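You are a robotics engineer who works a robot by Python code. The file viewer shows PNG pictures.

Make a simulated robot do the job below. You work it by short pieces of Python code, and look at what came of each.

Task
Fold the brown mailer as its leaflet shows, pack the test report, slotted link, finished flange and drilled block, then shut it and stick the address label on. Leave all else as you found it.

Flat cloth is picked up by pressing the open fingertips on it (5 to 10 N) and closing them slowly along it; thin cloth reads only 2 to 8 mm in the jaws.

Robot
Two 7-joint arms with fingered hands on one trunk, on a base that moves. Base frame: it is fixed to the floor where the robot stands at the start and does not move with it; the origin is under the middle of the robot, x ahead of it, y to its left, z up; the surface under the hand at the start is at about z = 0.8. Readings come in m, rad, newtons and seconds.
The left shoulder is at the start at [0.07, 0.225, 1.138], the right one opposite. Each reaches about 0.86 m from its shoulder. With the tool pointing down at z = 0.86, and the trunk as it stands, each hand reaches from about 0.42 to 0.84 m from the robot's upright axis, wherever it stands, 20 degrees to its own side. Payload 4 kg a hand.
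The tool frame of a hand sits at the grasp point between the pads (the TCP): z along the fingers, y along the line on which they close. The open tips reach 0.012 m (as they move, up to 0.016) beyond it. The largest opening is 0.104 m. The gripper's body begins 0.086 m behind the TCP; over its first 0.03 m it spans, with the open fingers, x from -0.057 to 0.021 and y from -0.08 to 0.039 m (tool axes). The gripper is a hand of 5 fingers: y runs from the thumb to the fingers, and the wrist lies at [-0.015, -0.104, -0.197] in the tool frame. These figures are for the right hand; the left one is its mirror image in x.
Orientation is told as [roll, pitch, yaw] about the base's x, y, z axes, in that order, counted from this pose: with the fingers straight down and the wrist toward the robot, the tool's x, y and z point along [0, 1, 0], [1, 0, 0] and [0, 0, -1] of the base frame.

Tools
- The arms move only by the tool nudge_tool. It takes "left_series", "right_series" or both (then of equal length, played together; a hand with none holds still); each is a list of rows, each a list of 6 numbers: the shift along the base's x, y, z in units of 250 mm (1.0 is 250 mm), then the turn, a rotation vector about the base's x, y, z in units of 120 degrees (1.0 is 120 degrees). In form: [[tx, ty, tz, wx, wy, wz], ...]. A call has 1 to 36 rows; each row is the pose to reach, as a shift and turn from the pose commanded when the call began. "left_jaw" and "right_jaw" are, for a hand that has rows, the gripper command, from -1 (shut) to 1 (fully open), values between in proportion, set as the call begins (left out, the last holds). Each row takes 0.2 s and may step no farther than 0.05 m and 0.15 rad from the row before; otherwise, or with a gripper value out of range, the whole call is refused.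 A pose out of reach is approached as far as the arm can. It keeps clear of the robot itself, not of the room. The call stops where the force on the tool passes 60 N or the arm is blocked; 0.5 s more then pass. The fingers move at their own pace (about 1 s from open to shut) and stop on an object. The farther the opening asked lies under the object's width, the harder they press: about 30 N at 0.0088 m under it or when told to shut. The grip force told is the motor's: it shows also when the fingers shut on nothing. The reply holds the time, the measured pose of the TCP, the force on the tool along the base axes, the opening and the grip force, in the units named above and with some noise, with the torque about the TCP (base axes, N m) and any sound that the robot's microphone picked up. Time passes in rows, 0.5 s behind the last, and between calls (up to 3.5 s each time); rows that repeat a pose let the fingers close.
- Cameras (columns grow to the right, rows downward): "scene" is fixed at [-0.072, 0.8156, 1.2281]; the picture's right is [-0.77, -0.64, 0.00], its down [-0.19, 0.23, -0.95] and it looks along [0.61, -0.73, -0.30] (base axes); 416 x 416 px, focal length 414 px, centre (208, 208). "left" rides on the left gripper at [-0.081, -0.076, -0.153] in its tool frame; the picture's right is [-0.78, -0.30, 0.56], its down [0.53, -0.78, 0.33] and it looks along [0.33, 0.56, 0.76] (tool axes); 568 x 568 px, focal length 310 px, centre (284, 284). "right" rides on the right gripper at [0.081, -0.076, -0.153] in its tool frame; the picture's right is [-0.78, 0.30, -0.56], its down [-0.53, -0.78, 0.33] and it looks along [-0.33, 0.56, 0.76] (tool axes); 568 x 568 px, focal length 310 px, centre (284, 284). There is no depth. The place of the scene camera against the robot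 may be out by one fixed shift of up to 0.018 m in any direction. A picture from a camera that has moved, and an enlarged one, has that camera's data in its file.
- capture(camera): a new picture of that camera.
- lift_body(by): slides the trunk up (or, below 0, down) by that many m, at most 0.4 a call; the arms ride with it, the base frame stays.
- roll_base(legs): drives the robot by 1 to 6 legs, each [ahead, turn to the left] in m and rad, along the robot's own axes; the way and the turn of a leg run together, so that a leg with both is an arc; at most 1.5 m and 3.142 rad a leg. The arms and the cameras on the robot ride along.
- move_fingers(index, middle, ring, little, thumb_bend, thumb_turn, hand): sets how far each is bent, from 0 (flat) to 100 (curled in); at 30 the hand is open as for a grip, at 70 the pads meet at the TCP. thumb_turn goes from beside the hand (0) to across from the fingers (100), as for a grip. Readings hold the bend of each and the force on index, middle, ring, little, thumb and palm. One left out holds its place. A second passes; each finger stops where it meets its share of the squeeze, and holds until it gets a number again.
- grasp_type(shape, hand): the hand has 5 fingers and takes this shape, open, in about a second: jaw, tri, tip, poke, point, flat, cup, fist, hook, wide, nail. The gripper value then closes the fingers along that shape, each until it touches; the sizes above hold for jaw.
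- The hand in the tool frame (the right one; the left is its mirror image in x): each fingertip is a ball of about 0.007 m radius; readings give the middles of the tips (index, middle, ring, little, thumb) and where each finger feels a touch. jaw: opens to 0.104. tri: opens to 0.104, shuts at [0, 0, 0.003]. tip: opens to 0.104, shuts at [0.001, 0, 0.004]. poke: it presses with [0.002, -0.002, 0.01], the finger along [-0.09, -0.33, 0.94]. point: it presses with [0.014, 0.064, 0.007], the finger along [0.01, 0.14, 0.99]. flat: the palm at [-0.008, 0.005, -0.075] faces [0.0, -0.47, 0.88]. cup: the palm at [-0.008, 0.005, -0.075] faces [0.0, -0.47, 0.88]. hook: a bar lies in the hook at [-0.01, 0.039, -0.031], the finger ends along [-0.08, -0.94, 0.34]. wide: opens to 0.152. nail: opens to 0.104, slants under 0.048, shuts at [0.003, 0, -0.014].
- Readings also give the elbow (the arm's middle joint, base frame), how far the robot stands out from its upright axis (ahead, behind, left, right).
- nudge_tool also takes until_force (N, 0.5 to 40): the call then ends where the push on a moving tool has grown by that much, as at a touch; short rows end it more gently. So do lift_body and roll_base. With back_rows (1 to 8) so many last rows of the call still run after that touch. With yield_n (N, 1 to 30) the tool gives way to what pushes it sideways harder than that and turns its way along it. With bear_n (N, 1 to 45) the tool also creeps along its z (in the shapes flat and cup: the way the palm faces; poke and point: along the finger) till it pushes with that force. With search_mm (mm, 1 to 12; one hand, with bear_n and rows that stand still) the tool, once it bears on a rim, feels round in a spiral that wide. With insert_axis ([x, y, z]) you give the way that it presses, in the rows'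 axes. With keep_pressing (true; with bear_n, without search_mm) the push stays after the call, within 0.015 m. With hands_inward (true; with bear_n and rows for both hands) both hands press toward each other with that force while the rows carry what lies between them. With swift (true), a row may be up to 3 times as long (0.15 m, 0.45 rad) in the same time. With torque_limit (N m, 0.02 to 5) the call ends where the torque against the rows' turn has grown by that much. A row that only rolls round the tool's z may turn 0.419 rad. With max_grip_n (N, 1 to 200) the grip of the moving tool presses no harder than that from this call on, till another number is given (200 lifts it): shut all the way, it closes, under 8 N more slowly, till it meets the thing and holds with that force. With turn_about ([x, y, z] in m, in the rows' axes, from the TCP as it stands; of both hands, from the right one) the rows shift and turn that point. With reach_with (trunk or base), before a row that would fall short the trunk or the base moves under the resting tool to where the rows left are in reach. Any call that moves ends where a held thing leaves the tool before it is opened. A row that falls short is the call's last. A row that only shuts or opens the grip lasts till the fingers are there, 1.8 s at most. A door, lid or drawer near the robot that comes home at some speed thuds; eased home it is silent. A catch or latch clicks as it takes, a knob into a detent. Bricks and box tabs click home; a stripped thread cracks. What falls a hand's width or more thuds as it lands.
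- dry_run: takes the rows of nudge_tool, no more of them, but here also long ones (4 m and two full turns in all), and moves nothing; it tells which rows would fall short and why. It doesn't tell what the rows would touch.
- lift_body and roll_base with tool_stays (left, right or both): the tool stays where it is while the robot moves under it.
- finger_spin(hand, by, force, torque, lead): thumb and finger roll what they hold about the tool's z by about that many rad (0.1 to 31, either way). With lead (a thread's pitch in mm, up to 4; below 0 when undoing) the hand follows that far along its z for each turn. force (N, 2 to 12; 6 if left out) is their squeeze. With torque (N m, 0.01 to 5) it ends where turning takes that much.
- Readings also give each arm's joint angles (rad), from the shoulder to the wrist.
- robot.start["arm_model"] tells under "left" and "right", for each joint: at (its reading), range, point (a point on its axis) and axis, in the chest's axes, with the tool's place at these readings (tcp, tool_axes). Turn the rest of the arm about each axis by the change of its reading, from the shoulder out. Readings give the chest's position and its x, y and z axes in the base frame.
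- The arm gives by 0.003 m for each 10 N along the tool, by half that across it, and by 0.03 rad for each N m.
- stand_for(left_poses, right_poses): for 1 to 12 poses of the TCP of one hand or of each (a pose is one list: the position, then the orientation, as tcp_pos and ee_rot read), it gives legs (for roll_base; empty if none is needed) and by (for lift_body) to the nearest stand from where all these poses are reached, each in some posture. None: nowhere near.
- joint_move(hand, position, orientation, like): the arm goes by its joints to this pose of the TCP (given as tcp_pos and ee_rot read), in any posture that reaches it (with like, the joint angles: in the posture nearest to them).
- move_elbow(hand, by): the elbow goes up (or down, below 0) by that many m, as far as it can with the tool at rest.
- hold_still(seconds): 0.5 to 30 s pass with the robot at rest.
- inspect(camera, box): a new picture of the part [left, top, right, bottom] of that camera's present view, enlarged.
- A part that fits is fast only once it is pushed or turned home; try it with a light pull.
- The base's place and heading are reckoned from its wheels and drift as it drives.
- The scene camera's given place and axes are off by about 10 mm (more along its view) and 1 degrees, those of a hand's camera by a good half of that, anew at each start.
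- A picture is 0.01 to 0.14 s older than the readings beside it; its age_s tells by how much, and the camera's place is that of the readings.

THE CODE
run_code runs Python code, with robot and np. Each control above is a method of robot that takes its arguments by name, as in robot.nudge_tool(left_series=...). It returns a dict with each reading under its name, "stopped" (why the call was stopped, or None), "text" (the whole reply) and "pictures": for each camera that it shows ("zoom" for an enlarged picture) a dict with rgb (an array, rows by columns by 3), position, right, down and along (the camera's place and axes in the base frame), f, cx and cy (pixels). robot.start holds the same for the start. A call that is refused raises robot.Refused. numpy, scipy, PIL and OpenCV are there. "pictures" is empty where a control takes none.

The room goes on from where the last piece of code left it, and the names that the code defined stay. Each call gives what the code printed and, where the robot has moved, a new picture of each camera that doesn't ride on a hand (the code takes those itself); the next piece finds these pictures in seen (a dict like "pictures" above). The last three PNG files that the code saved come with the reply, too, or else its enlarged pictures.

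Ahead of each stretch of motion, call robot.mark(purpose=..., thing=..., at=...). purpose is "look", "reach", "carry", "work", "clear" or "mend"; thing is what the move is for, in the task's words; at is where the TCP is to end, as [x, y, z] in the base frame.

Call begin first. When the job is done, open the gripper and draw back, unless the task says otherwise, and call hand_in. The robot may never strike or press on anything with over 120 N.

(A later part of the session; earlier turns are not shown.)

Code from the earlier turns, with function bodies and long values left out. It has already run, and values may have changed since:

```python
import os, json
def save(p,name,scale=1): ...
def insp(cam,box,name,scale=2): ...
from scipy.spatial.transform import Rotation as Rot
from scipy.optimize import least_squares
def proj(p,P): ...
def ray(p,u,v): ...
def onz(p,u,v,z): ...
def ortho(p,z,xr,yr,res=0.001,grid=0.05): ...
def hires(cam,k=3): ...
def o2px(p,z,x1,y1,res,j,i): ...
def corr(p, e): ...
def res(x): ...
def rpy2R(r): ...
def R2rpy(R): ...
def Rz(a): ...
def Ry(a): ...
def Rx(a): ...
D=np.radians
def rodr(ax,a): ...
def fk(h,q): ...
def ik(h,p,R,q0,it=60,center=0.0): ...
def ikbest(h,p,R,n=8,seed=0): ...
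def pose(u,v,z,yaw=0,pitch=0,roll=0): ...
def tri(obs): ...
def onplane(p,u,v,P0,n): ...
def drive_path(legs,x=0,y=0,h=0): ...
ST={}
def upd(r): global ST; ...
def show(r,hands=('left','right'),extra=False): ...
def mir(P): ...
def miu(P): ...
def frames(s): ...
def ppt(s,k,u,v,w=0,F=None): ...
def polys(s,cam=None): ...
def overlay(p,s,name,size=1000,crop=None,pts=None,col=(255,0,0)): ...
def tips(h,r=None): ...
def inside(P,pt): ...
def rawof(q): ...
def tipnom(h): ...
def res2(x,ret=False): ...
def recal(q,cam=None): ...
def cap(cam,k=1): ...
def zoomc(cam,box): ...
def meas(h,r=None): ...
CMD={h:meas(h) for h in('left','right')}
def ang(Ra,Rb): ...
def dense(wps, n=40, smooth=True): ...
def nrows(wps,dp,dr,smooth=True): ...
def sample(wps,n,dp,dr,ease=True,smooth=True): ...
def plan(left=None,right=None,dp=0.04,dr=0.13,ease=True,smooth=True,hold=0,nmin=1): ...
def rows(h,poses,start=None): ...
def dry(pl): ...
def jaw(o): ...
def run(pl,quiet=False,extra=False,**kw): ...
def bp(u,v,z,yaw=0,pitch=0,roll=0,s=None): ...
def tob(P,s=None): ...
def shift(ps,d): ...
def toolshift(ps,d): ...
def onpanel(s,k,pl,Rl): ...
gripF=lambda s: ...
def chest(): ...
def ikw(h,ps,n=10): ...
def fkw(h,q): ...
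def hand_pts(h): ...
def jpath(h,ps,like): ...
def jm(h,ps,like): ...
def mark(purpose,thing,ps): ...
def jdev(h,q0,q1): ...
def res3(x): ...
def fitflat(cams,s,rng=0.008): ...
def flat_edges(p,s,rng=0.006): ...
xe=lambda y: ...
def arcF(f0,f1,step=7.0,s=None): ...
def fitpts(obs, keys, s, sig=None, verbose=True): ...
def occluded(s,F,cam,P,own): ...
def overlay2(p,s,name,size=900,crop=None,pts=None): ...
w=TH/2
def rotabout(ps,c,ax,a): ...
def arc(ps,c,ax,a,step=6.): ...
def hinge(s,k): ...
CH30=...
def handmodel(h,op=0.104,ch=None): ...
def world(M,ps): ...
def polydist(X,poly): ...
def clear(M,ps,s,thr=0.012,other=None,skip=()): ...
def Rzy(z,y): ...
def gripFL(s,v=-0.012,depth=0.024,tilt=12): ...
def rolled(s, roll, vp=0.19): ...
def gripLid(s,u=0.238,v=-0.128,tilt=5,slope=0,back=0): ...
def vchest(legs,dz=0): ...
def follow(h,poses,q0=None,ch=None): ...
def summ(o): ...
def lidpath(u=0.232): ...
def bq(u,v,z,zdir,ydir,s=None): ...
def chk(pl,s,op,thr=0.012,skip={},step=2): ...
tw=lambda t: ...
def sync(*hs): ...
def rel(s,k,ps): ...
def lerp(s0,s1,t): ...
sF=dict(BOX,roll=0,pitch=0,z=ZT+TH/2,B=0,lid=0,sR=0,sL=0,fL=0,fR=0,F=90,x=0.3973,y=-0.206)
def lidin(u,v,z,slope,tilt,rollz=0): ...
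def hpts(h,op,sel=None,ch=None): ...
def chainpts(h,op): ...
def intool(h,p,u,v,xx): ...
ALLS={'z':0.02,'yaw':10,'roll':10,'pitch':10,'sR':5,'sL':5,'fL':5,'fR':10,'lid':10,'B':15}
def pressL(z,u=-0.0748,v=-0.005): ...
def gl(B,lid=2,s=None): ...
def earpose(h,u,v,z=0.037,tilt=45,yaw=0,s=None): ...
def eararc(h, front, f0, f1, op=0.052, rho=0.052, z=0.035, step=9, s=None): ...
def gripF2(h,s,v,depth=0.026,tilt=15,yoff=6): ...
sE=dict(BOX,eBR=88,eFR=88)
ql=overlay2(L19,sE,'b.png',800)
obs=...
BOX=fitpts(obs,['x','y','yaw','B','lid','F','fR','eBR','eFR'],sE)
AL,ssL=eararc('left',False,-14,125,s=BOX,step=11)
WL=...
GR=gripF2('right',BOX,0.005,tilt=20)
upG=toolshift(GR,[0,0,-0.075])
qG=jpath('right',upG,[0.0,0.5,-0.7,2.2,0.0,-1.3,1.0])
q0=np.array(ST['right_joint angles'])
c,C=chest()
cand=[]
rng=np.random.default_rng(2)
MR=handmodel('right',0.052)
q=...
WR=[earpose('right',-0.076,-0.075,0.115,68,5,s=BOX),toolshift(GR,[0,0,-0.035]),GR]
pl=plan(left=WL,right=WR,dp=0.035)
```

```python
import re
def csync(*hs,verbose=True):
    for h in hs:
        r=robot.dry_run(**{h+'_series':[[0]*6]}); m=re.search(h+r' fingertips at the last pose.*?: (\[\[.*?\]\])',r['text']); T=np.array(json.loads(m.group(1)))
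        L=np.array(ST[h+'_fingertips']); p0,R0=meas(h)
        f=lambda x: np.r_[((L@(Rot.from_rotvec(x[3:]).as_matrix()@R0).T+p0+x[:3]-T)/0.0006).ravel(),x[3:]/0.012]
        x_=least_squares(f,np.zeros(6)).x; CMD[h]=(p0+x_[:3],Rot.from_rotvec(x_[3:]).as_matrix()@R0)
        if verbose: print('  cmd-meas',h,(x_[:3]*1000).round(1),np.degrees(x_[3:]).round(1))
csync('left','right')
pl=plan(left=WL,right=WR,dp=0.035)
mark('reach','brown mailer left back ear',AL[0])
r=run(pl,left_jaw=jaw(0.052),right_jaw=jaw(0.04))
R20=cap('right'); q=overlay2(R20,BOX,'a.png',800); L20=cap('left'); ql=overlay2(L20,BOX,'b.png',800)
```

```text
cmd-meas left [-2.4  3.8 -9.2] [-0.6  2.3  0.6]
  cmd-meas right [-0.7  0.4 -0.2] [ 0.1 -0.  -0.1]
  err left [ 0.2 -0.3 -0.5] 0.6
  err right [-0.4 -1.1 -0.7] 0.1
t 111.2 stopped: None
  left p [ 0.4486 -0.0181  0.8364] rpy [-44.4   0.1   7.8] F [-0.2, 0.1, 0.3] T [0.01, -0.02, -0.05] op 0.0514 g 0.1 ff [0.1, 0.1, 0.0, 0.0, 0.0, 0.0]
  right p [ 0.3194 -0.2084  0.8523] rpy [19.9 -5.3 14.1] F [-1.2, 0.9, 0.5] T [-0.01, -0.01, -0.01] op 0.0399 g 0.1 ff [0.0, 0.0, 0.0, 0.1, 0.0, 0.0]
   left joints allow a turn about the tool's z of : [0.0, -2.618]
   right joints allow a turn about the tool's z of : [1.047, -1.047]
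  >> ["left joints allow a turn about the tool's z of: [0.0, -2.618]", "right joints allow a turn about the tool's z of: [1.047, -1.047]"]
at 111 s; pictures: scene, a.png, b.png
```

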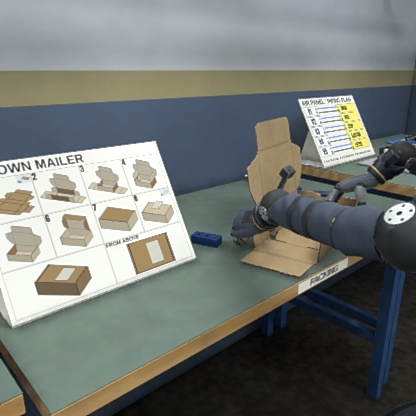

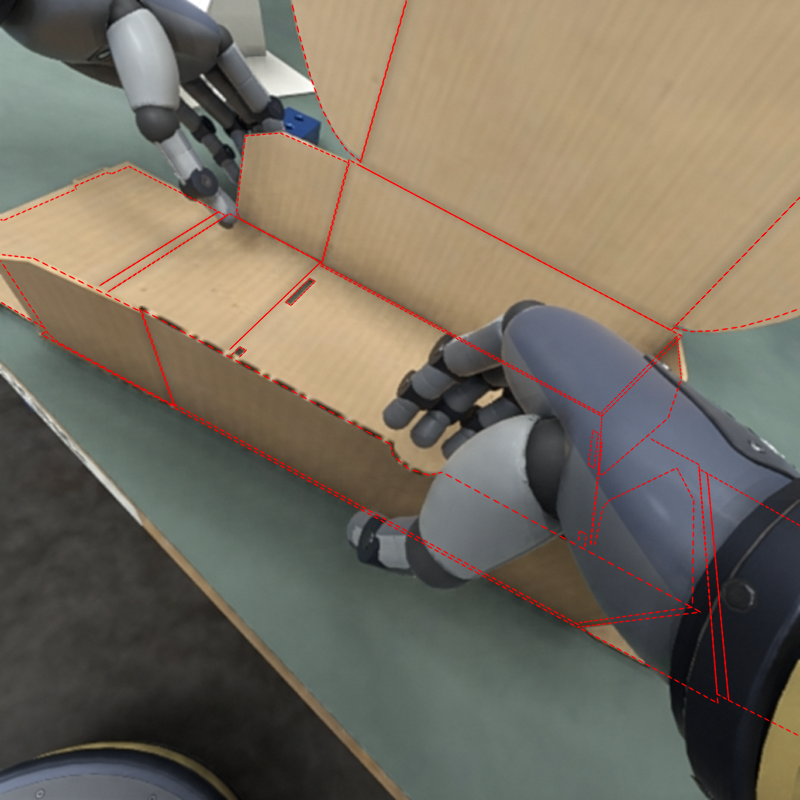

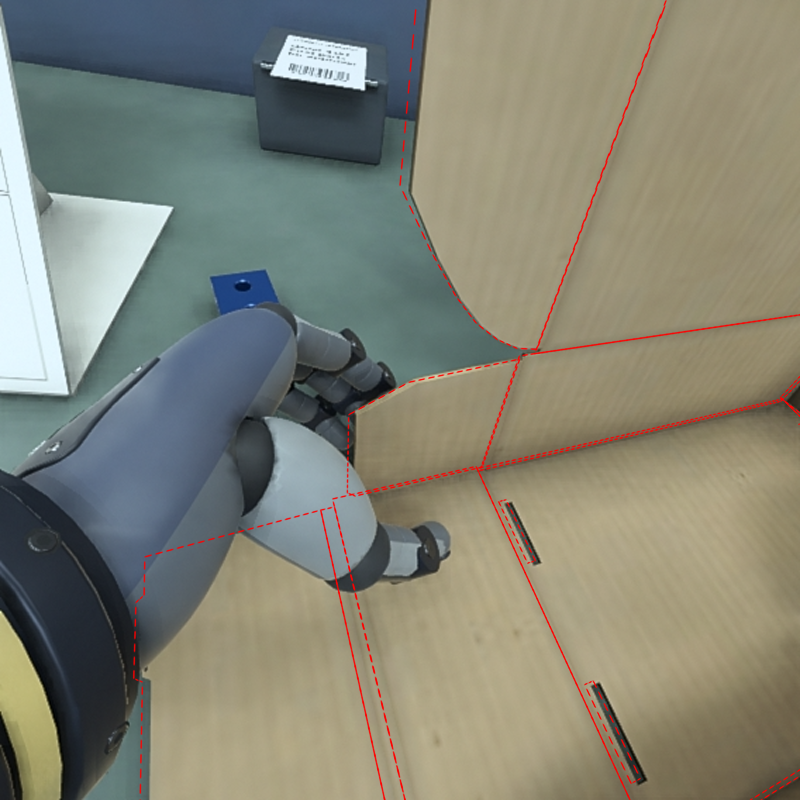

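```python
mark('work','brown mailer front wall',shift(CMD['right'],[0,0,-0.003]))
r=run({'right':[CMD['right']]},right_jaw=-1,max_grip_n=30,quiet=True)
r=run({'right':[shift(CMD['right'],[0,0,-0.002]),shift(CMD['right'],[0,0,-0.004])]})
L21=cap('left'); R21=cap('right'); q=overlay2(R21,BOX,'a.png',700); ql=overlay2(L21,BOX,'b.png',700)
```

```text
>> ["right joints allow a turn about the tool's z of: [1.047, -1.047]"]
  err right [ 0.2 -0.1  2.7] 0.6
t 114.4 stopped: None
  right p [ 0.32   -0.2074  0.8517] rpy [19.9 -5.6 14.5] F [-0.1, -1.4, 5.7] T [0.0, -0.01, 0.09] op 0.0001 g 30.1 ff [15.8, 5.8, 5.0, 0.0, 26.6, 0.0]
   right_touch : [[0.0064, 0.0017, 0.0041], [-0.0089, -0.0012, 0.0019], [-0.0271, -0.0025, 0.0014], None, [-0.0002, -0.0017, 0.0015]]
   right joints allow a turn about the tool's z of : [1.047, -1.047]
  >> ["right joints allow a turn about the tool's z of: [1.047, -1.047]"]
at 114 s; pictures: scene, a.png, b.png
```

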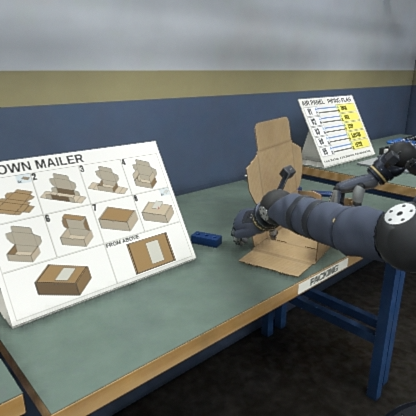

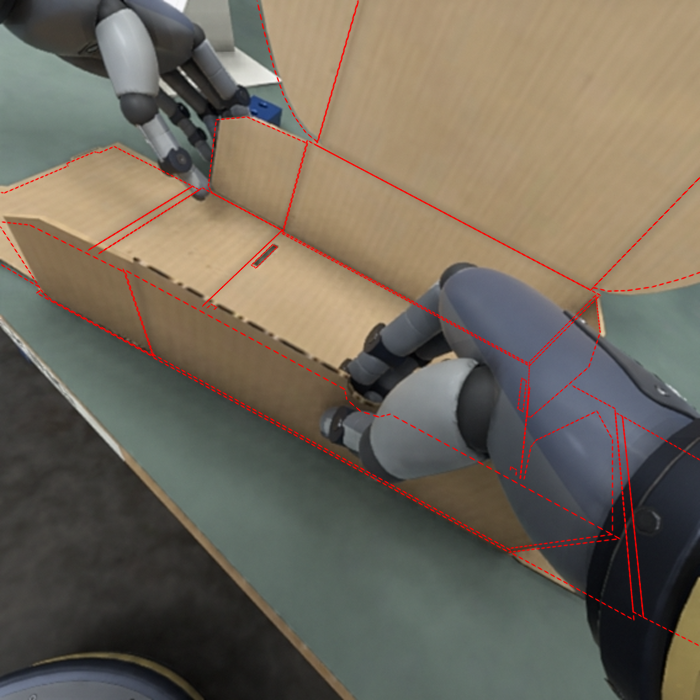

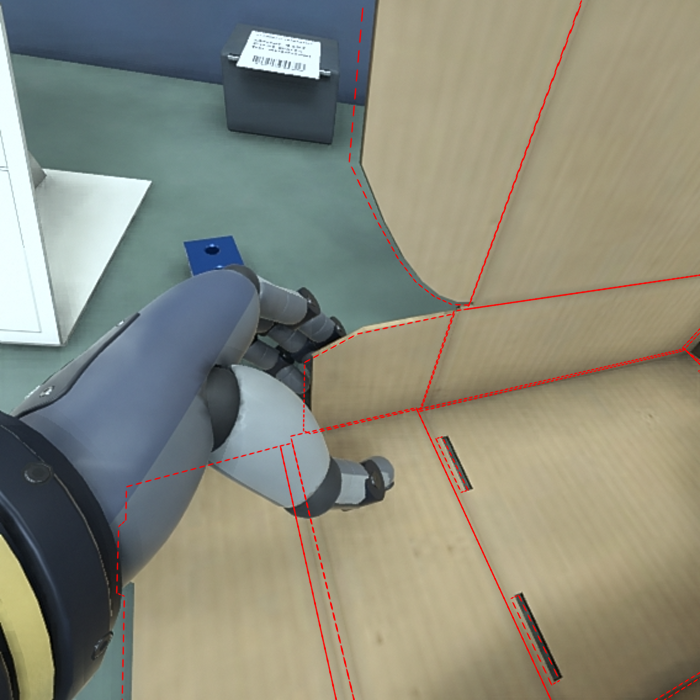

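```python
BOX['F']=89
def offv(s,dv,du=0):
    t=dict(s); d=Rz(D(s['yaw']))@[du,dv,0]; t['x']+=d[0]; t['y']+=d[1]; return t
BL=offv(BOX,-0.002); csync('left',verbose=False)
A,ss=eararc('left',False,0,126,s=BL,step=11)
mark('work','brown mailer left back ear',A[-1])
r=run({'left':A+[A[-1]]}); 
Lm=cap('left'); overlay2(Lm,ss[-1],'a.png',600)
A2,ss2=eararc('left',True,-10,124,s=dict(BL,eBL=88),step=11)
W=[earpose('left',0.0,-0.15,0.037,s=BL),earpose('left',-0.02,-0.208,0.04,s=BL),earpose('left',-0.06,-0.212,0.04,s=BL),A2[0]]
pl=plan(left=W,dp=0.028); chk(pl,dict(BL,eBL=88),{'left':0.052,'right':0},thr=0.004,step=1)
mark('reach','brown mailer left front ear',A2[0])
r=run(pl,extra=True); show(r,('right',))
g=dict(BL,eBL=88); L22=cap('left'); R22=cap('right'); q=overlay2(R22,g,'b.png',700); ql=overlay2(L22,g,'c.png',700)
```

```text
err left [-0.2  0.4  2.2] 0.5
t 117.3 stopped: None
  left p [ 0.3919 -0.0999  0.8391] rpy [-45.2   0.2   8.4] F [-0.9, 1.7, 0.1] T [-0.03, -0.01, 0.01] op 0.0512 g 0.0 ff [1.1, 0.0, 0.1, 0.1, 0.1, 0.1]
   left_touch : [[-0.0106, 0.0332, 0.0105], None, None, None, None]
   right_touch : [[0.0068, 0.0014, 0.0037], [-0.0099, -0.0018, 0.0023], [-0.0253, -0.0031, 0.0002], None, [0.0008, -0.0021, 0.0024]]
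   left joints allow a turn about the tool's z of : [0.349, -2.618]
  >> ["left joints allow a turn about the tool's z of: [0.349, -2.618]"]
   left 0 eBL:idx2 -8
left 9 rows ('margin 0.51 err 0.0000 step 0.11', array([ 0.51,  0.67, -0.94,  1.79,  0.76, -0.61,  1.08]), array([ 0.3 ,  0.9 , -0.84,  2.  ,  0.78, -0.52,  1.06]))
  err left [ 0.6  0.7 -0.7] 0.4
t 119.6 stopped: None
  left p [ 0.3154 -0.0408  0.8362] rpy [-45.    0.2   8.4] F [0.0, 0.6, 0.4] T [-0.02, 0.0, 0.0] op 0.0517 g 0.1 ff [0.0, 0.1, 0.0, 0.1, 0.0, 0.0]
    q [0.333, 0.922, -0.885, 2.002, 0.75, -0.503, 1.122] elbow [-0.0609, 0.2664, 1.0098] bend [49.0, 50.0, 50.0, 50.0, 50.0, 100.0] 
    tips [[-0.0063, 0.0331, 0.004], [0.0114, 0.0322, 0.0038], [0.0262, 0.0342, -0.0006], [0.0431, 0.0358, -0.0117], [-0.0005, -0.0338, 0.0028]]
   right_touch : [[0.0081, 0.0021, 0.0044], [-0.0094, -0.0019, 0.0023], [-0.0267, -0.0028, -0.0011], None, [0.0004, -0.0025, 0.0013]]
   left joints allow a turn about the tool's z of : [0.175, -2.443]
  >> ["left joints allow a turn about the tool's z of: [0.175, -2.443]"]
t 119.6 stopped: None
  right p [ 0.32   -0.2074  0.8516] rpy [20.2 -5.5 14.4] F [1.6, -0.3, 5.0] T [0.07, -0.03, 0.01] op 0.0001 g 30.2 ff [18.1, 5.1, 3.7, 0.1, 26.6, 0.0]
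   right_touch : [[0.0081, 0.0021, 0.0044], [-0.0094, -0.0019, 0.0023], [-0.0267, -0.0028, -0.0011], None, [0.0004, -0.0025, 0.0013]]
   left joints allow a turn about the tool's z of : [0.175, -2.443]
at 120 s; pictures: scene, a.png, b.png, c.png
```

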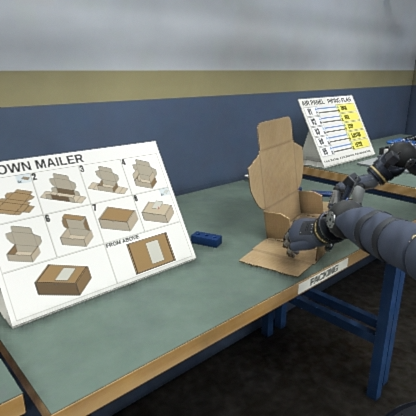

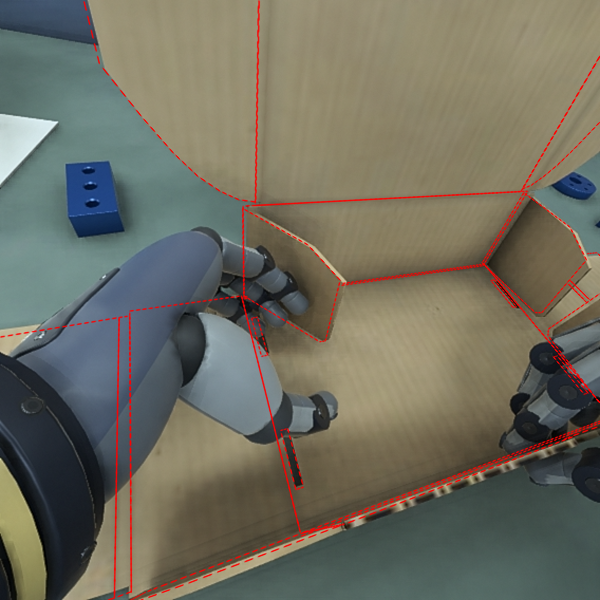

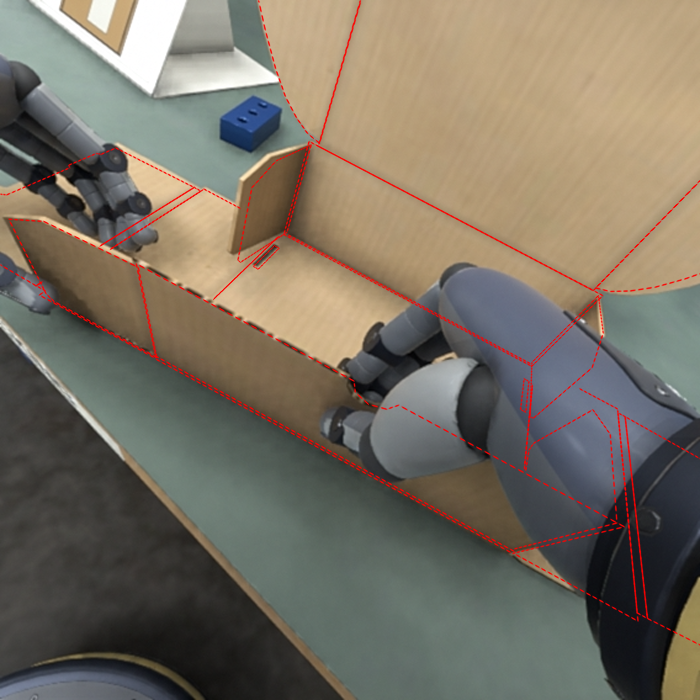

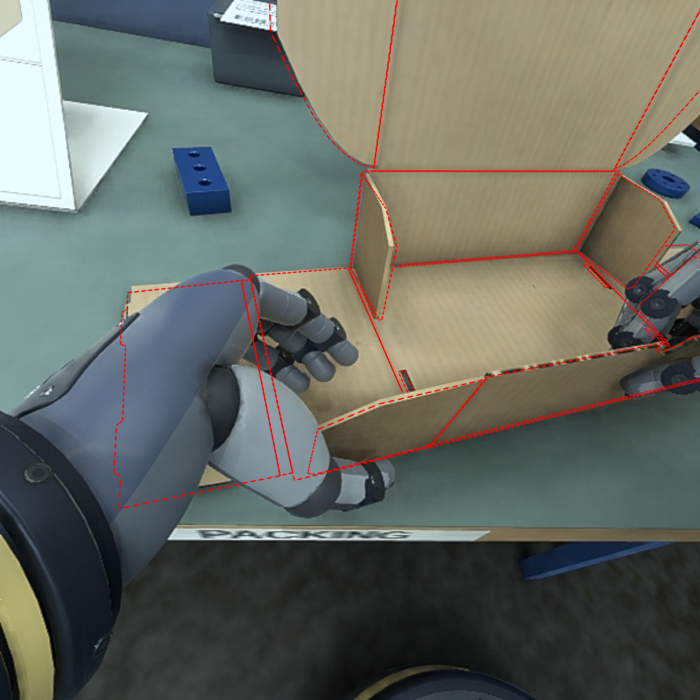

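```python
csync('left',verbose=False)
A2,ss2=eararc('left',True,0,127,s=dict(BL,eBL=88),step=11)
mark('work','brown mailer left front ear',A2[-1])
r=run({'left':A2+[A2[-1]]})
Lm=cap('left'); overlay2(Lm,dict(ss2[-1],eBL=125),'a.png',600)
BOX.update(eBL=89,eFL=88)
def sidepose(h,wv,z,pitch=0,u=0.0,s=None,yaw=0):
    # wv: TCP distance outward from the box's middle
    sg=1 if h=='right' else -1
    return bp(u,-sg*wv,z,sg*(90+yaw),pitch,0,s or BOX)
csync('left',verbose=False)
startL=sidepose('left',0.385,0.045,u=-0.02)
W=[earpose('left',0.0,-0.15,0.045,s=BL),earpose('left',-0.005,-0.21,0.075,50,8,s=BL),startL]
pl=plan(left=W,dp=0.035,dr=0.135); chk(pl,BOX,{'left':0.052,'right':0},thr=0.008,step=1); dry(pl)
```

```text
err left [ 1.7  0.6 -0.1] 0.9
t 122.7 stopped: None
  left p [ 0.3905 -0.1053  0.8368] rpy [-45.    0.3   8.8] F [-0.2, 1.9, 0.4] T [0.02, -0.04, -0.02] op 0.0515 g 0.0 ff [0.9, 0.0, 0.0, 0.0, 1.0, 0.0]
   left_touch : [[-0.0095, 0.0334, 0.0106], None, None, None, [-0.004, -0.0378, 0.0115]]
   right_touch : [[0.0068, 0.0016, 0.0039], [-0.0102, -0.0011, 0.0018], [-0.0256, -0.003, -0.0009], None, [0.0005, -0.0023, 0.0019]]
   left joints allow a turn about the tool's z of : [0.349, -2.618]
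  >> ["left joints allow a turn about the tool's z of: [0.349, -2.618]"]
   left 0 eFL:thumb2 -9, eBL:idx1 -8
left 17 rows ('margin 0.60 err 0.0000 step 0.32', array([ 0.51,  0.68, -0.94,  1.81,  0.74, -0.62,  1.11]), array([ 0.82,  0.91, -0.88,  1.32,  1.78, -1.41, -1.45]))
every row is in reach
left fingertips at the last pose, as now bent (base frame): [[0.326, 0.144, 0.842], [0.343, 0.146, 0.841], [0.359, 0.147, 0.845], [0.375, 0.148, 0.857], [0.323, 0.21, 0.842]]
at 123 s; pictures: scene, a.png
```

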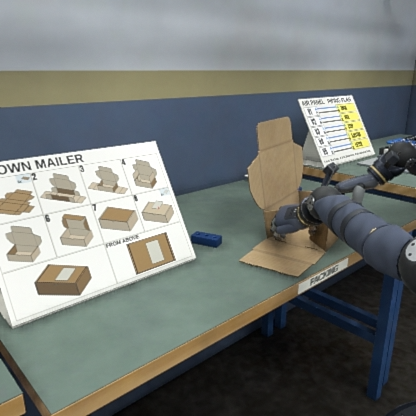

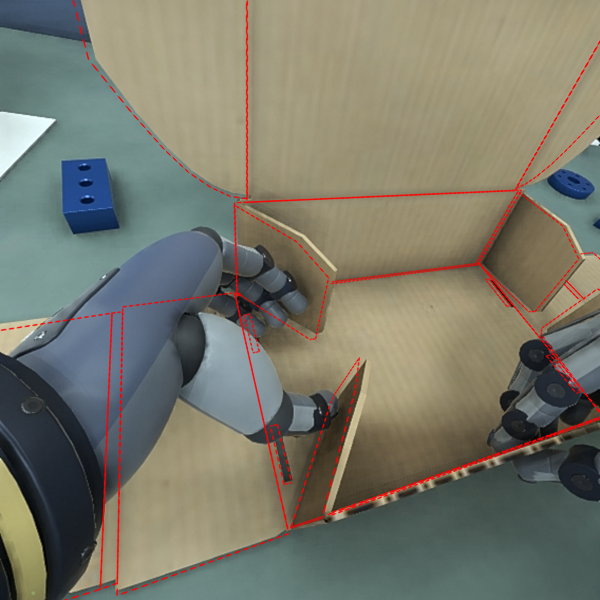

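```python
mark('reach','brown mailer left side panel',startL)
r=run(pl)
r=upd(robot.grasp_type(shape='wide',hand='left')); show(r,('left',),True)
L23=cap('left'); R23=cap('right'); q=overlay2(R23,BOX,'b.png',800); ql=overlay2(L23,BOX,'c.png',800)
S=zoomc('scene',[180,150,350,320]); qs=overlay2(S,BOX,'a.png',900,pts=[(P,0.007) for P in tips('left')])
```

```text
err left [-1.5  0.1  0.3] 0.5
t 126.6 stopped: None
  left p [0.3264 0.1777 0.8452] rpy [  0.   -0.2 -82.4] F [-0.6, 0.3, 0.9] T [0.01, 0.0, 0.01] op 0.0519 g 0.1 ff [0.0, 0.0, 0.1, 0.0, 0.0, 0.0]
   right_touch : [[0.0069, 0.0015, 0.0037], [-0.01, -0.001, 0.0021], [-0.0271, -0.0033, -0.0004], None, [0.0, -0.0031, 0.002]]
   left joints allow a turn about the tool's z of : [1.92, -3.84]
  >> ["left joints allow a turn about the tool's z of: [1.92, -3.84]"]
t 127.5 stopped: None
  left p [0.3261 0.1777 0.8452] rpy [  0.   -0.3 -82.3] F [-0.6, -0.7, -1.0] T [-0.03, -0.03, 0.0] op 0.1497 g 0.0 ff [0.0, 0.0, 0.0, 0.1, 0.1, 0.0]
    q [0.848, 0.93, -0.949, 1.321, 1.824, -1.377, -1.468] elbow [0.0175, 0.2858, 1.0763] bend [16.0, 17.0, 15.0, 5.0, 0.0, 100.0] 
    tips [[-0.006, 0.0807, -0.014], [0.0111, 0.0817, -0.0115], [0.0287, 0.0812, -0.0152], [0.0448, 0.0744, -0.0335], [0.0012, -0.0832, -0.0142]]
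   right_touch : [[0.0067, 0.0013, 0.0043], [-0.01, -0.0013, 0.0023], [-0.0273, -0.0026, -0.0006], None, [-0.0002, -0.0034, 0.0017]]
at 127 s; pictures: scene, b.png, c.png, a.png
```

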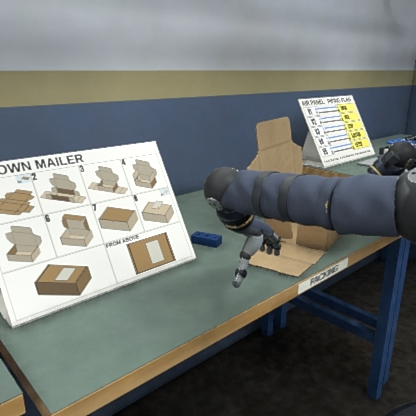

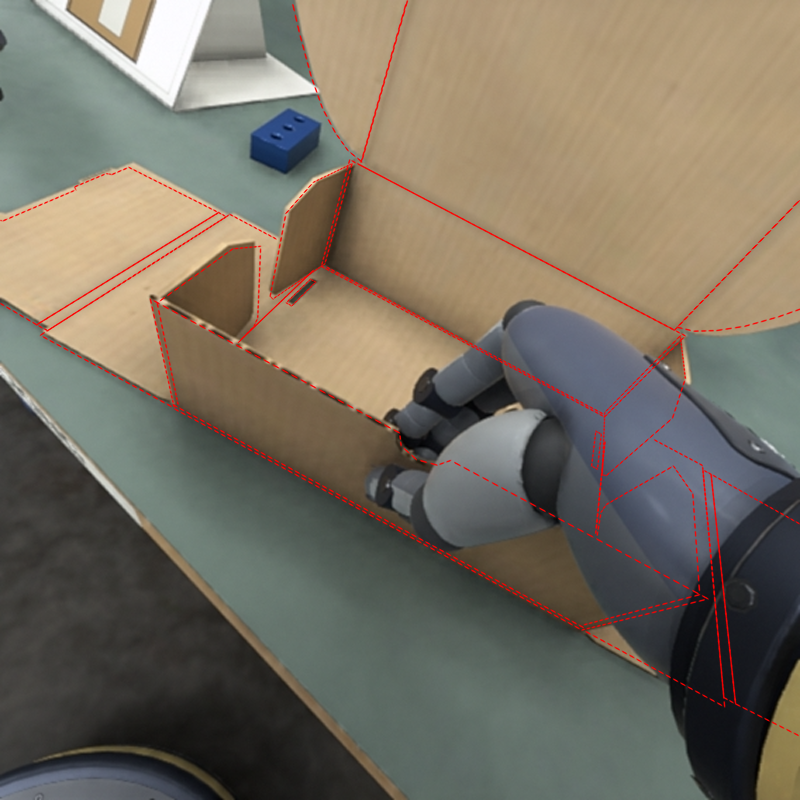

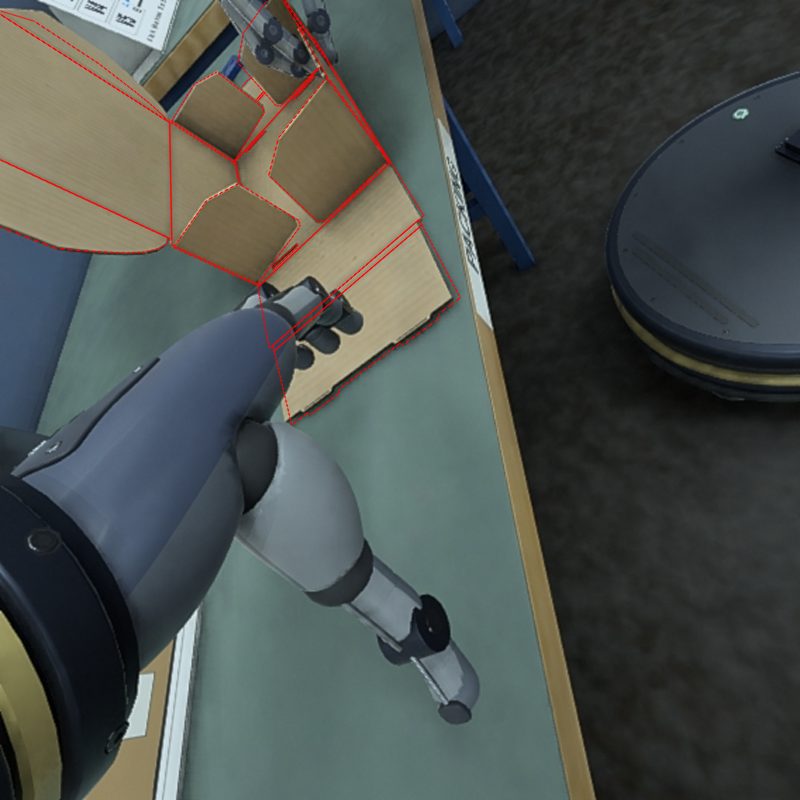

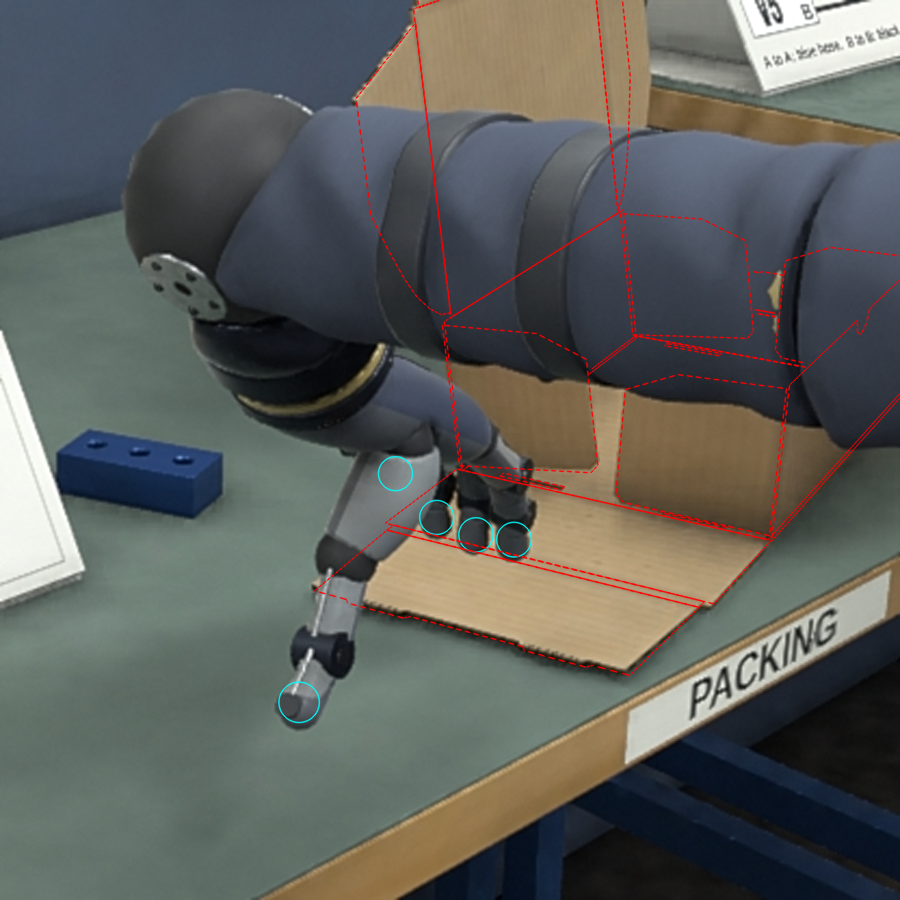

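```python
r=upd(robot.move_fingers(index=0,middle=0,ring=0,little=0,hand='left')); show(r,('left',),True)
L24=cap('left'); ql=overlay2(L24,BOX,'c.png',700,pts=[(P,0.007) for P in tips('left')])
R24=cap('right'); q=overlay2(R24,BOX,'b.png',700,crop=[0,0,0.5,0.5],pts=[(P,0.007) for P in tips('left')])
```

```text
t 128.8 stopped: None
  left p [0.3262 0.1777 0.8452] rpy [  0.   -0.3 -82.3] F [0.1, -0.1, -0.3] T [0.0, 0.01, 0.0] op 0.1648 g 0.0 ff [0.0, 0.0, 0.0, 0.0, 0.1, 0.0]
    q [0.848, 0.93, -0.949, 1.321, 1.824, -1.377, -1.466] elbow [0.0175, 0.2858, 1.0763] bend [1.0, 9.0, 1.0, 0.0, 0.0, 100.0] 
    tips [[-0.0102, 0.0964, -0.0241], [0.0096, 0.0934, -0.0114], [0.0335, 0.0961, -0.0233], [0.0534, 0.0761, -0.0358], [-0.0004, -0.0831, -0.0146]]
   right_touch : [[0.0074, 0.0012, 0.0042], [-0.01, -0.0015, 0.0019], [-0.0272, -0.003, -0.0013], None, [-0.0007, -0.0029, 0.0016]]
at 129 s; pictures: scene, c.png, b.png
```

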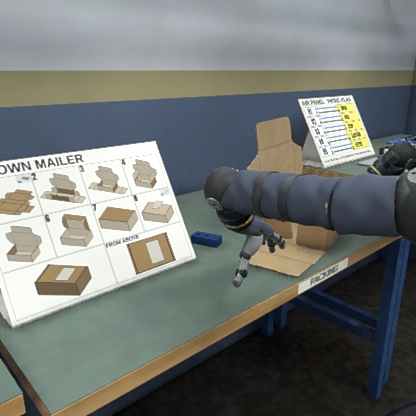

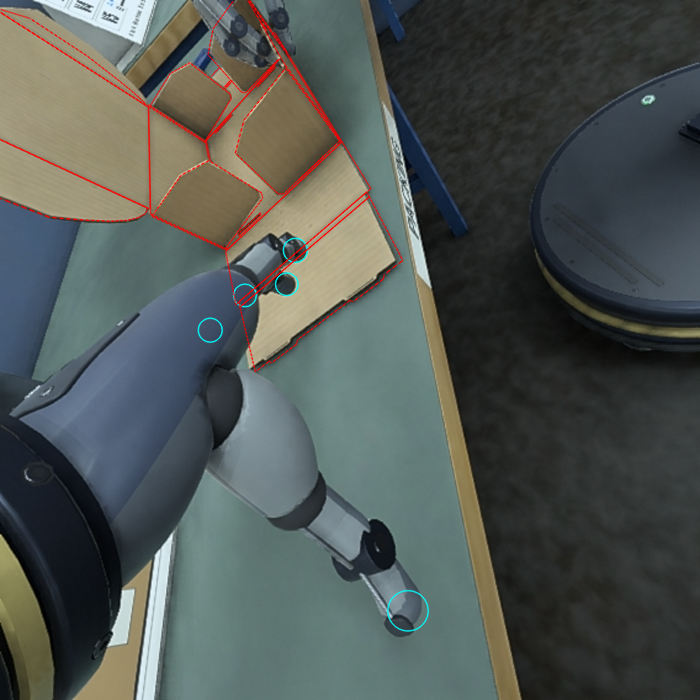

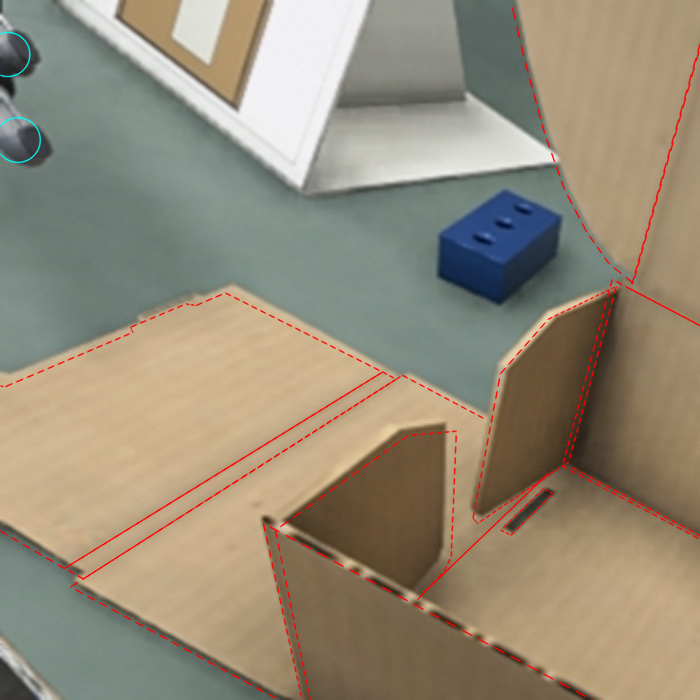

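```python
def chain_from(tp):
    # tp: right-hand-frame tips (5x3); straight-ish chains from fixed roots
    ch=CH30.copy()
    for f in range(5):
        r0=CH30[f,0]; t=np.array(tp[f]); L=[0.089,0.096,0.09,0.07,0.096][f]; d=np.linalg.norm(t-r0); sag=np.sqrt(max(0,(L*L-d*d)))*0.42
        e=(t-r0)/d; n=np.array([0,e[2],-e[1]])*(1 if f<4 else -0.6); n/=max(np.linalg.norm(n),1)
        ch[f,1]=r0+(t-r0)*0.54+n*sag; ch[f,2]=r0+(t-r0)*0.81+n*sag*0.62; ch[f,3]=t
    return ch
def curmodel(h): return handmodel(h,ch=chain_from(np.array(ST[h+'_fingertips'])*([-1,1,1] if h=='left' else 1)))
ML=curmodel('left'); csync('left','right')
cR=ppt(BOX,'base',0,-0.24); axu=Rz(D(BOX['yaw']))@[1,0,0]
holdR=CMD['right']; 
upRr=rotabout(shift(CMD['right'],[0,0,0.004]),cR,axu,7)
WL=[sidepose('left',0.405,0.035,u=-0.02),sidepose('left',0.402,0.001,u=-0.02)]
pl=plan(left=WL,right=[upRr],dp=0.01,dr=0.04)
chk(pl,BOX,{'left':ML,'right':0},thr=0.008,skip={'right':('F',)},step=2)
mark('reach','brown mailer left side panel',WL[-1])
r=run(pl)
g=rolled(BOX,5,-0.24); L25=cap('left'); R25=cap('right'); q=overlay2(R25,g,'b.png',800); ql=overlay2(L25,g,'c.png',800)
S=zoomc('scene',[180,150,350,320]); qs=overlay2(S,g,'a.png',800)
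```

```text
cmd-meas left [ 1.2 -0.3 -0.7] [ 0.2 -0.2 -0.2]
  cmd-meas right [-0.5 -0.2 -2.8] [-0.3 -0.  -0. ]
   left 7 table:midtip 5
left 8 rows ('margin 0.61 err 0.0000 step 0.03', array([ 0.85,  0.93, -0.94,  1.31,  1.82, -1.38, -1.48]), array([ 0.78,  0.87, -0.91,  1.19,  1.78, -1.37, -1.58]))
right 8 rows ('margin 0.19 err 0.0000 step 0.02', array([ 0.22,  0.63, -0.8 ,  2.26,  0.16, -1.2 ,  1.12]), array([ 0.23,  0.72, -0.75,  2.32,  0.27, -1.11,  1.2 ]))
  err left [-0.6  0.3  0.9] 0.2
  err right [-0.6  1.  -0.6] 0.3
t 130.9 stopped: None
  left p [0.3249 0.1947 0.8018] rpy [  0.1  -0.2 -81.9] F [-0.1, -0.3, -0.4] T [0.0, -0.02, 0.02] op 0.1648 g 0.0 ff [0.0, 0.0, 0.0, 0.0, 0.1, 0.0]
  right p [ 0.3201 -0.2147  0.8815] rpy [26.7 -6.  13.7] F [0.4, -0.3, -0.5] T [-0.08, 0.05, 0.01] op 0.0001 g 29.8 ff [18.4, 5.7, 2.9, 0.0, 26.8, 0.0]
   right_touch : [[0.007, 0.0012, 0.0041], [-0.011, -0.0021, 0.0022], [-0.0267, -0.0038, -0.0009], None, [0.0, -0.0027, 0.003]]
   left joints allow a turn about the tool's z of : [1.745, -4.014]
   right joints allow a turn about the tool's z of : [0.873, -0.873]
  >> ["left joints allow a turn about the tool's z of: [1.745, -4.014]", "right joints allow a turn about the tool's z of: [0.873, -0.873]"]
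at 131 s; pictures: scene, b.png, c.png, a.png
```

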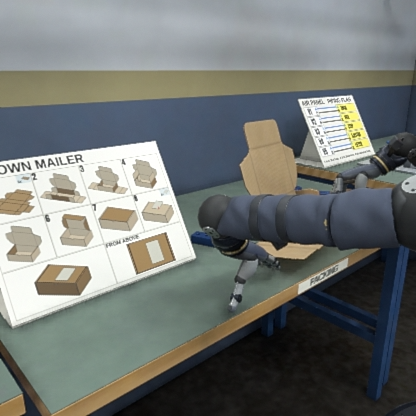

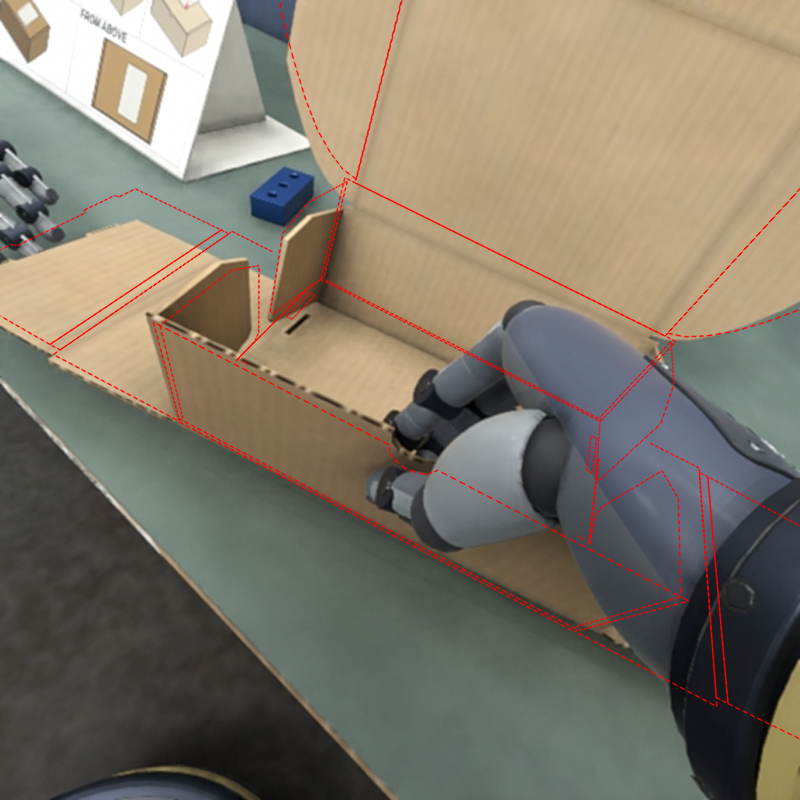

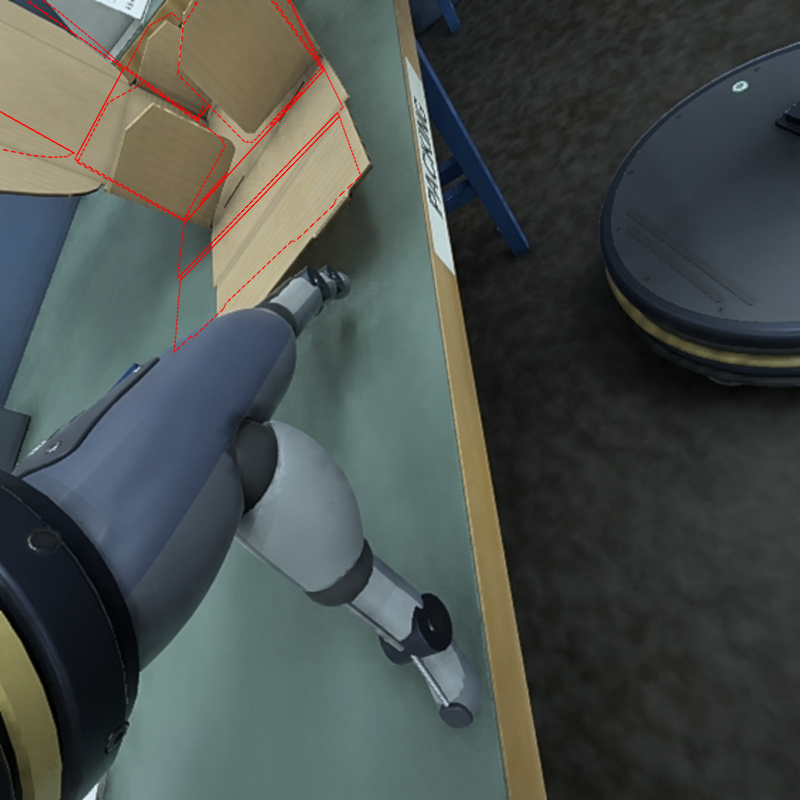

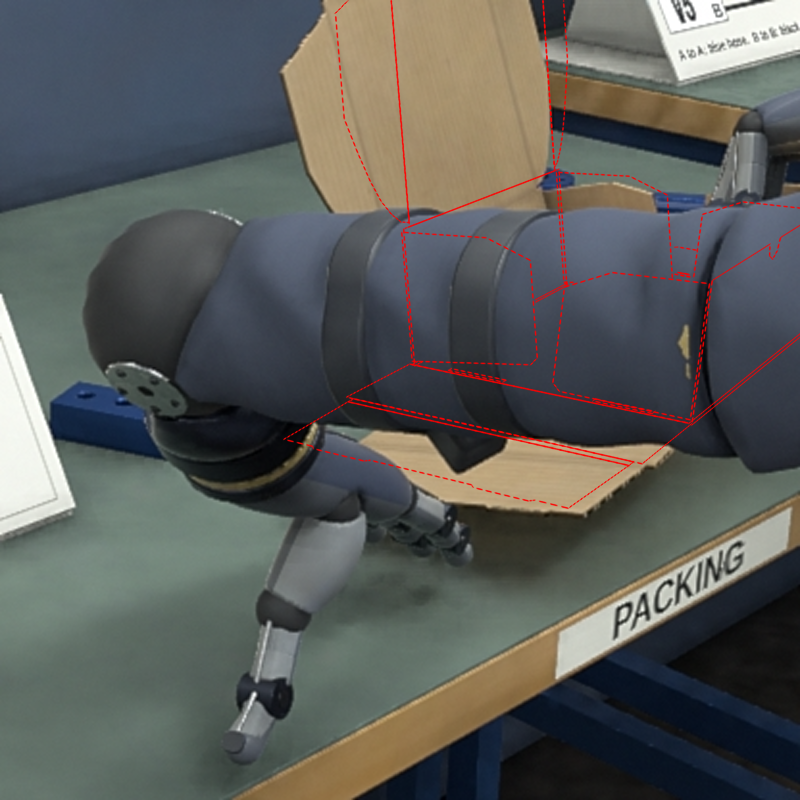

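```python
obs=[(q,('iL',0.0732,0.2839,w),(139,221)),(q,('sL',-0.0801,0.2013,w),(49,361)),(q,('F',-0.1568,0.1204),(149,314)),(q,('base',0.0581,0.1165,w),(303,314)),(q,('base',0.0256,0.1165,w),(287,333)),(q,('lid',0.158,0.1125,w),(350,209)),(q,('eBL',0.139,0.1945),(287,237)),(q,('eFL',-0.139,0.1945),(246,260)),
(ql,('iL',-0.0732,0.2839,w),(371,166)),(ql,('sL',-0.0801,0.2013,w),(350,97)),(ql,('base',-0.0788,0.122),(325,60)),(ql,('eBL',0.1515,0.17),(152,103)),(qs,('iL',-0.0732,0.2839,w),(585,513)),(qs,('fL',0.2807,0.1807),(284,71))]
s25=fitpts(obs,['x','y','z','yaw','roll','pitch','F','B','sL','eBL','eFL'],g,sig=dict(ALLS,F=10,eBL=8,eFL=8))
print([tob(ppt(s25,'iL',u,0.284)).round(3) for u in(-0.07,-0.03,0,0.02,0.07)]); print(tob(tips('left')).round(3))
for dv in(0.02,0.03,0.04,0.05): print(dv,clear(ML,sidepose('left',0.402-dv,0.001,u=-0.02),s25,0.01))
overlay2(R25,s25,'b.png',600);
```

```text
{'x': 0.3974, 'y': -0.205, 'z': 0.8218, 'yaw': 8.9, 'roll': 1.5, 'pitch': 8.4, 'F': 83.4, 'B': 79.9, 'sL': 1.7, 'eBL': 91.4, 'eFL': 84.7} res mm [ 1.7  0.4  0.7  4.8  1.7  1.8  5.   1.3  0.6  1.9  0.2 24.4  0.7  1.3]
[array([-0.076,  0.279,  0.044]), array([-0.037,  0.28 ,  0.038]), array([-0.007,  0.28 ,  0.034]), array([0.013, 0.28 , 0.031]), array([0.062, 0.281, 0.024])]
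[[-0.031  0.306  0.026]
 [-0.01   0.296  0.021]
 [ 0.011  0.306  0.025]
 [ 0.033  0.327  0.038]
 [-0.021  0.486  0.016]]
0.02 table:midtip 5, iL:ring2 -0
0.03 table:midtip 5, iL:ring2 -7
0.04 table:midtip 5, iL:ring2 -8
0.05 table:midtip 5, iL:ring2 -8
at 131 s; pictures: b.png
```

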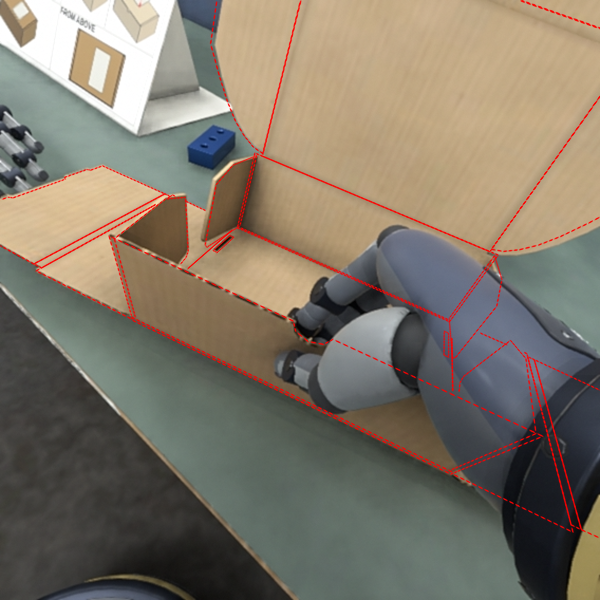

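```python
r=upd(robot.hold_still(seconds=0.5)); print(ST['left_fingertips'],ST['left_bend']); ML=curmodel('left'); csync('left','right')
def tippose(h,tipv,tipz,pitch,u,tip=None,s=None):
    # pose that puts the middle fingertip at outward distance tipv, height tipz
    sg=1 if h=='right' else -1; s=s or BOX
    tip=np.array(ST[h+'_fingertips'][1]) if tip is None else np.array(tip)
    p,R=bp(u,-sg*tipv,tipz,sg*90,pitch,0,s); return p-R@tip,R
W=[tippose('left',0.288,0.0115,-3,-0.022),tippose('left',0.262,0.0115,-3,-0.022)]
for ps in W: print(clear(ML,ps,s25,0.008))
mark('reach','brown mailer left side panel',W[-1])
r=run(plan(left=W,dp=0.012))
W2=[tippose('left',0.250,0.028,2,-0.02),tippose('left',0.245,0.04,5,-0.018)]
pl=plan(left=W2,right=[shift(holdR,[0,0,-0.001])],dp=0.007,dr=0.03)
for th in(18,22,26): print(th,clear(ML,W2[-1],dict(BOX,sL=th),0.008))
mark('work','brown mailer left side panel',W2[-1])
r=run(pl)
g=dict(BOX,sL=20); L26=cap('left'); R26=cap('right'); q=overlay2(R26,g,'b.png',800); ql=overlay2(L26,g,'c.png',800)
```

```text
[[-0.0102, 0.0964, -0.0241], [0.01, 0.1062, -0.0188], [0.0316, 0.0966, -0.0231], [0.0534, 0.0761, -0.0358], [-0.0004, -0.0831, -0.0146]] [1.0, 0.0, 1.0, 0.0, 0.0, 100.0]
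  cmd-meas left [ 1.   0.  -0.5] [ 0.2 -0.1 -0.3]
  cmd-meas right [ 0.8 -1.4  0.4] [-0.1 -0.1 -0.1]
table:midtip 4
table:midtip 4, iL:ring2 -8
  err left [ 0.3 -0.7 -0.3] 0.7
t 132.8 stopped: None
  left p [0.3185 0.1594 0.7979] rpy [ -0.2   2.5 -81.6] F [-0.2, 0.1, 0.2] T [0.04, 0.03, -0.01] op 0.1648 g 0.3 ff [0.1, 0.1, 0.1, 0.0, 0.0, 0.1]
   right_touch : [[0.0065, 0.0002, 0.0041], [-0.0109, -0.0021, 0.0025], [-0.0262, -0.0039, -0.0013], None, [-0.0002, -0.0033, 0.0026]]
   left joints allow a turn about the tool's z of : [1.92, -2.967]
  >> ["left joints allow a turn about the tool's z of: [1.92, -2.967]"]
18 iL:mid2 -8
22 iL:ring1 -10
26 iL:idx1 -1
  err left [-0.4  0.9 -0.3] 0.6
  err right [ 1.3 -0.1  3.7] 0.5
t 134.7 stopped: None
  left p [0.3242 0.1426 0.8105] rpy [ -0.4  -4.8 -81.6] F [0.5, 0.3, -0.2] T [0.02, -0.02, -0.04] op 0.1647 g 0.0 ff [0.7, 0.0, 0.0, 0.0, 0.1, 0.0]
  right p [ 0.3209 -0.2078  0.8514] rpy [20.3 -5.7 14.1] F [-0.6, -2.1, 5.6] T [0.03, -0.02, -0.04] op 0.0001 g 29.7 ff [20.5, 4.9, 2.0, 0.0, 27.3, 0.1]
   left_touch : [[-0.0123, 0.084, -0.0487], None, None, None, None]
   right_touch : [[0.007, 0.0003, 0.0034], [-0.0093, -0.0018, 0.0015], [-0.0275, -0.0052, -0.0005], None, [0.0005, -0.0029, 0.0013]]
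   left joints allow a turn about the tool's z of : [1.92, -3.84]
   right joints allow a turn about the tool's z of : [1.047, -1.047]
  >> ["left joints allow a turn about the tool's z of: [1.92, -3.84]", "right joints allow a turn about the tool's z of: [1.047, -1.047]"]
at 135 s; pictures: scene, b.png, c.png
```

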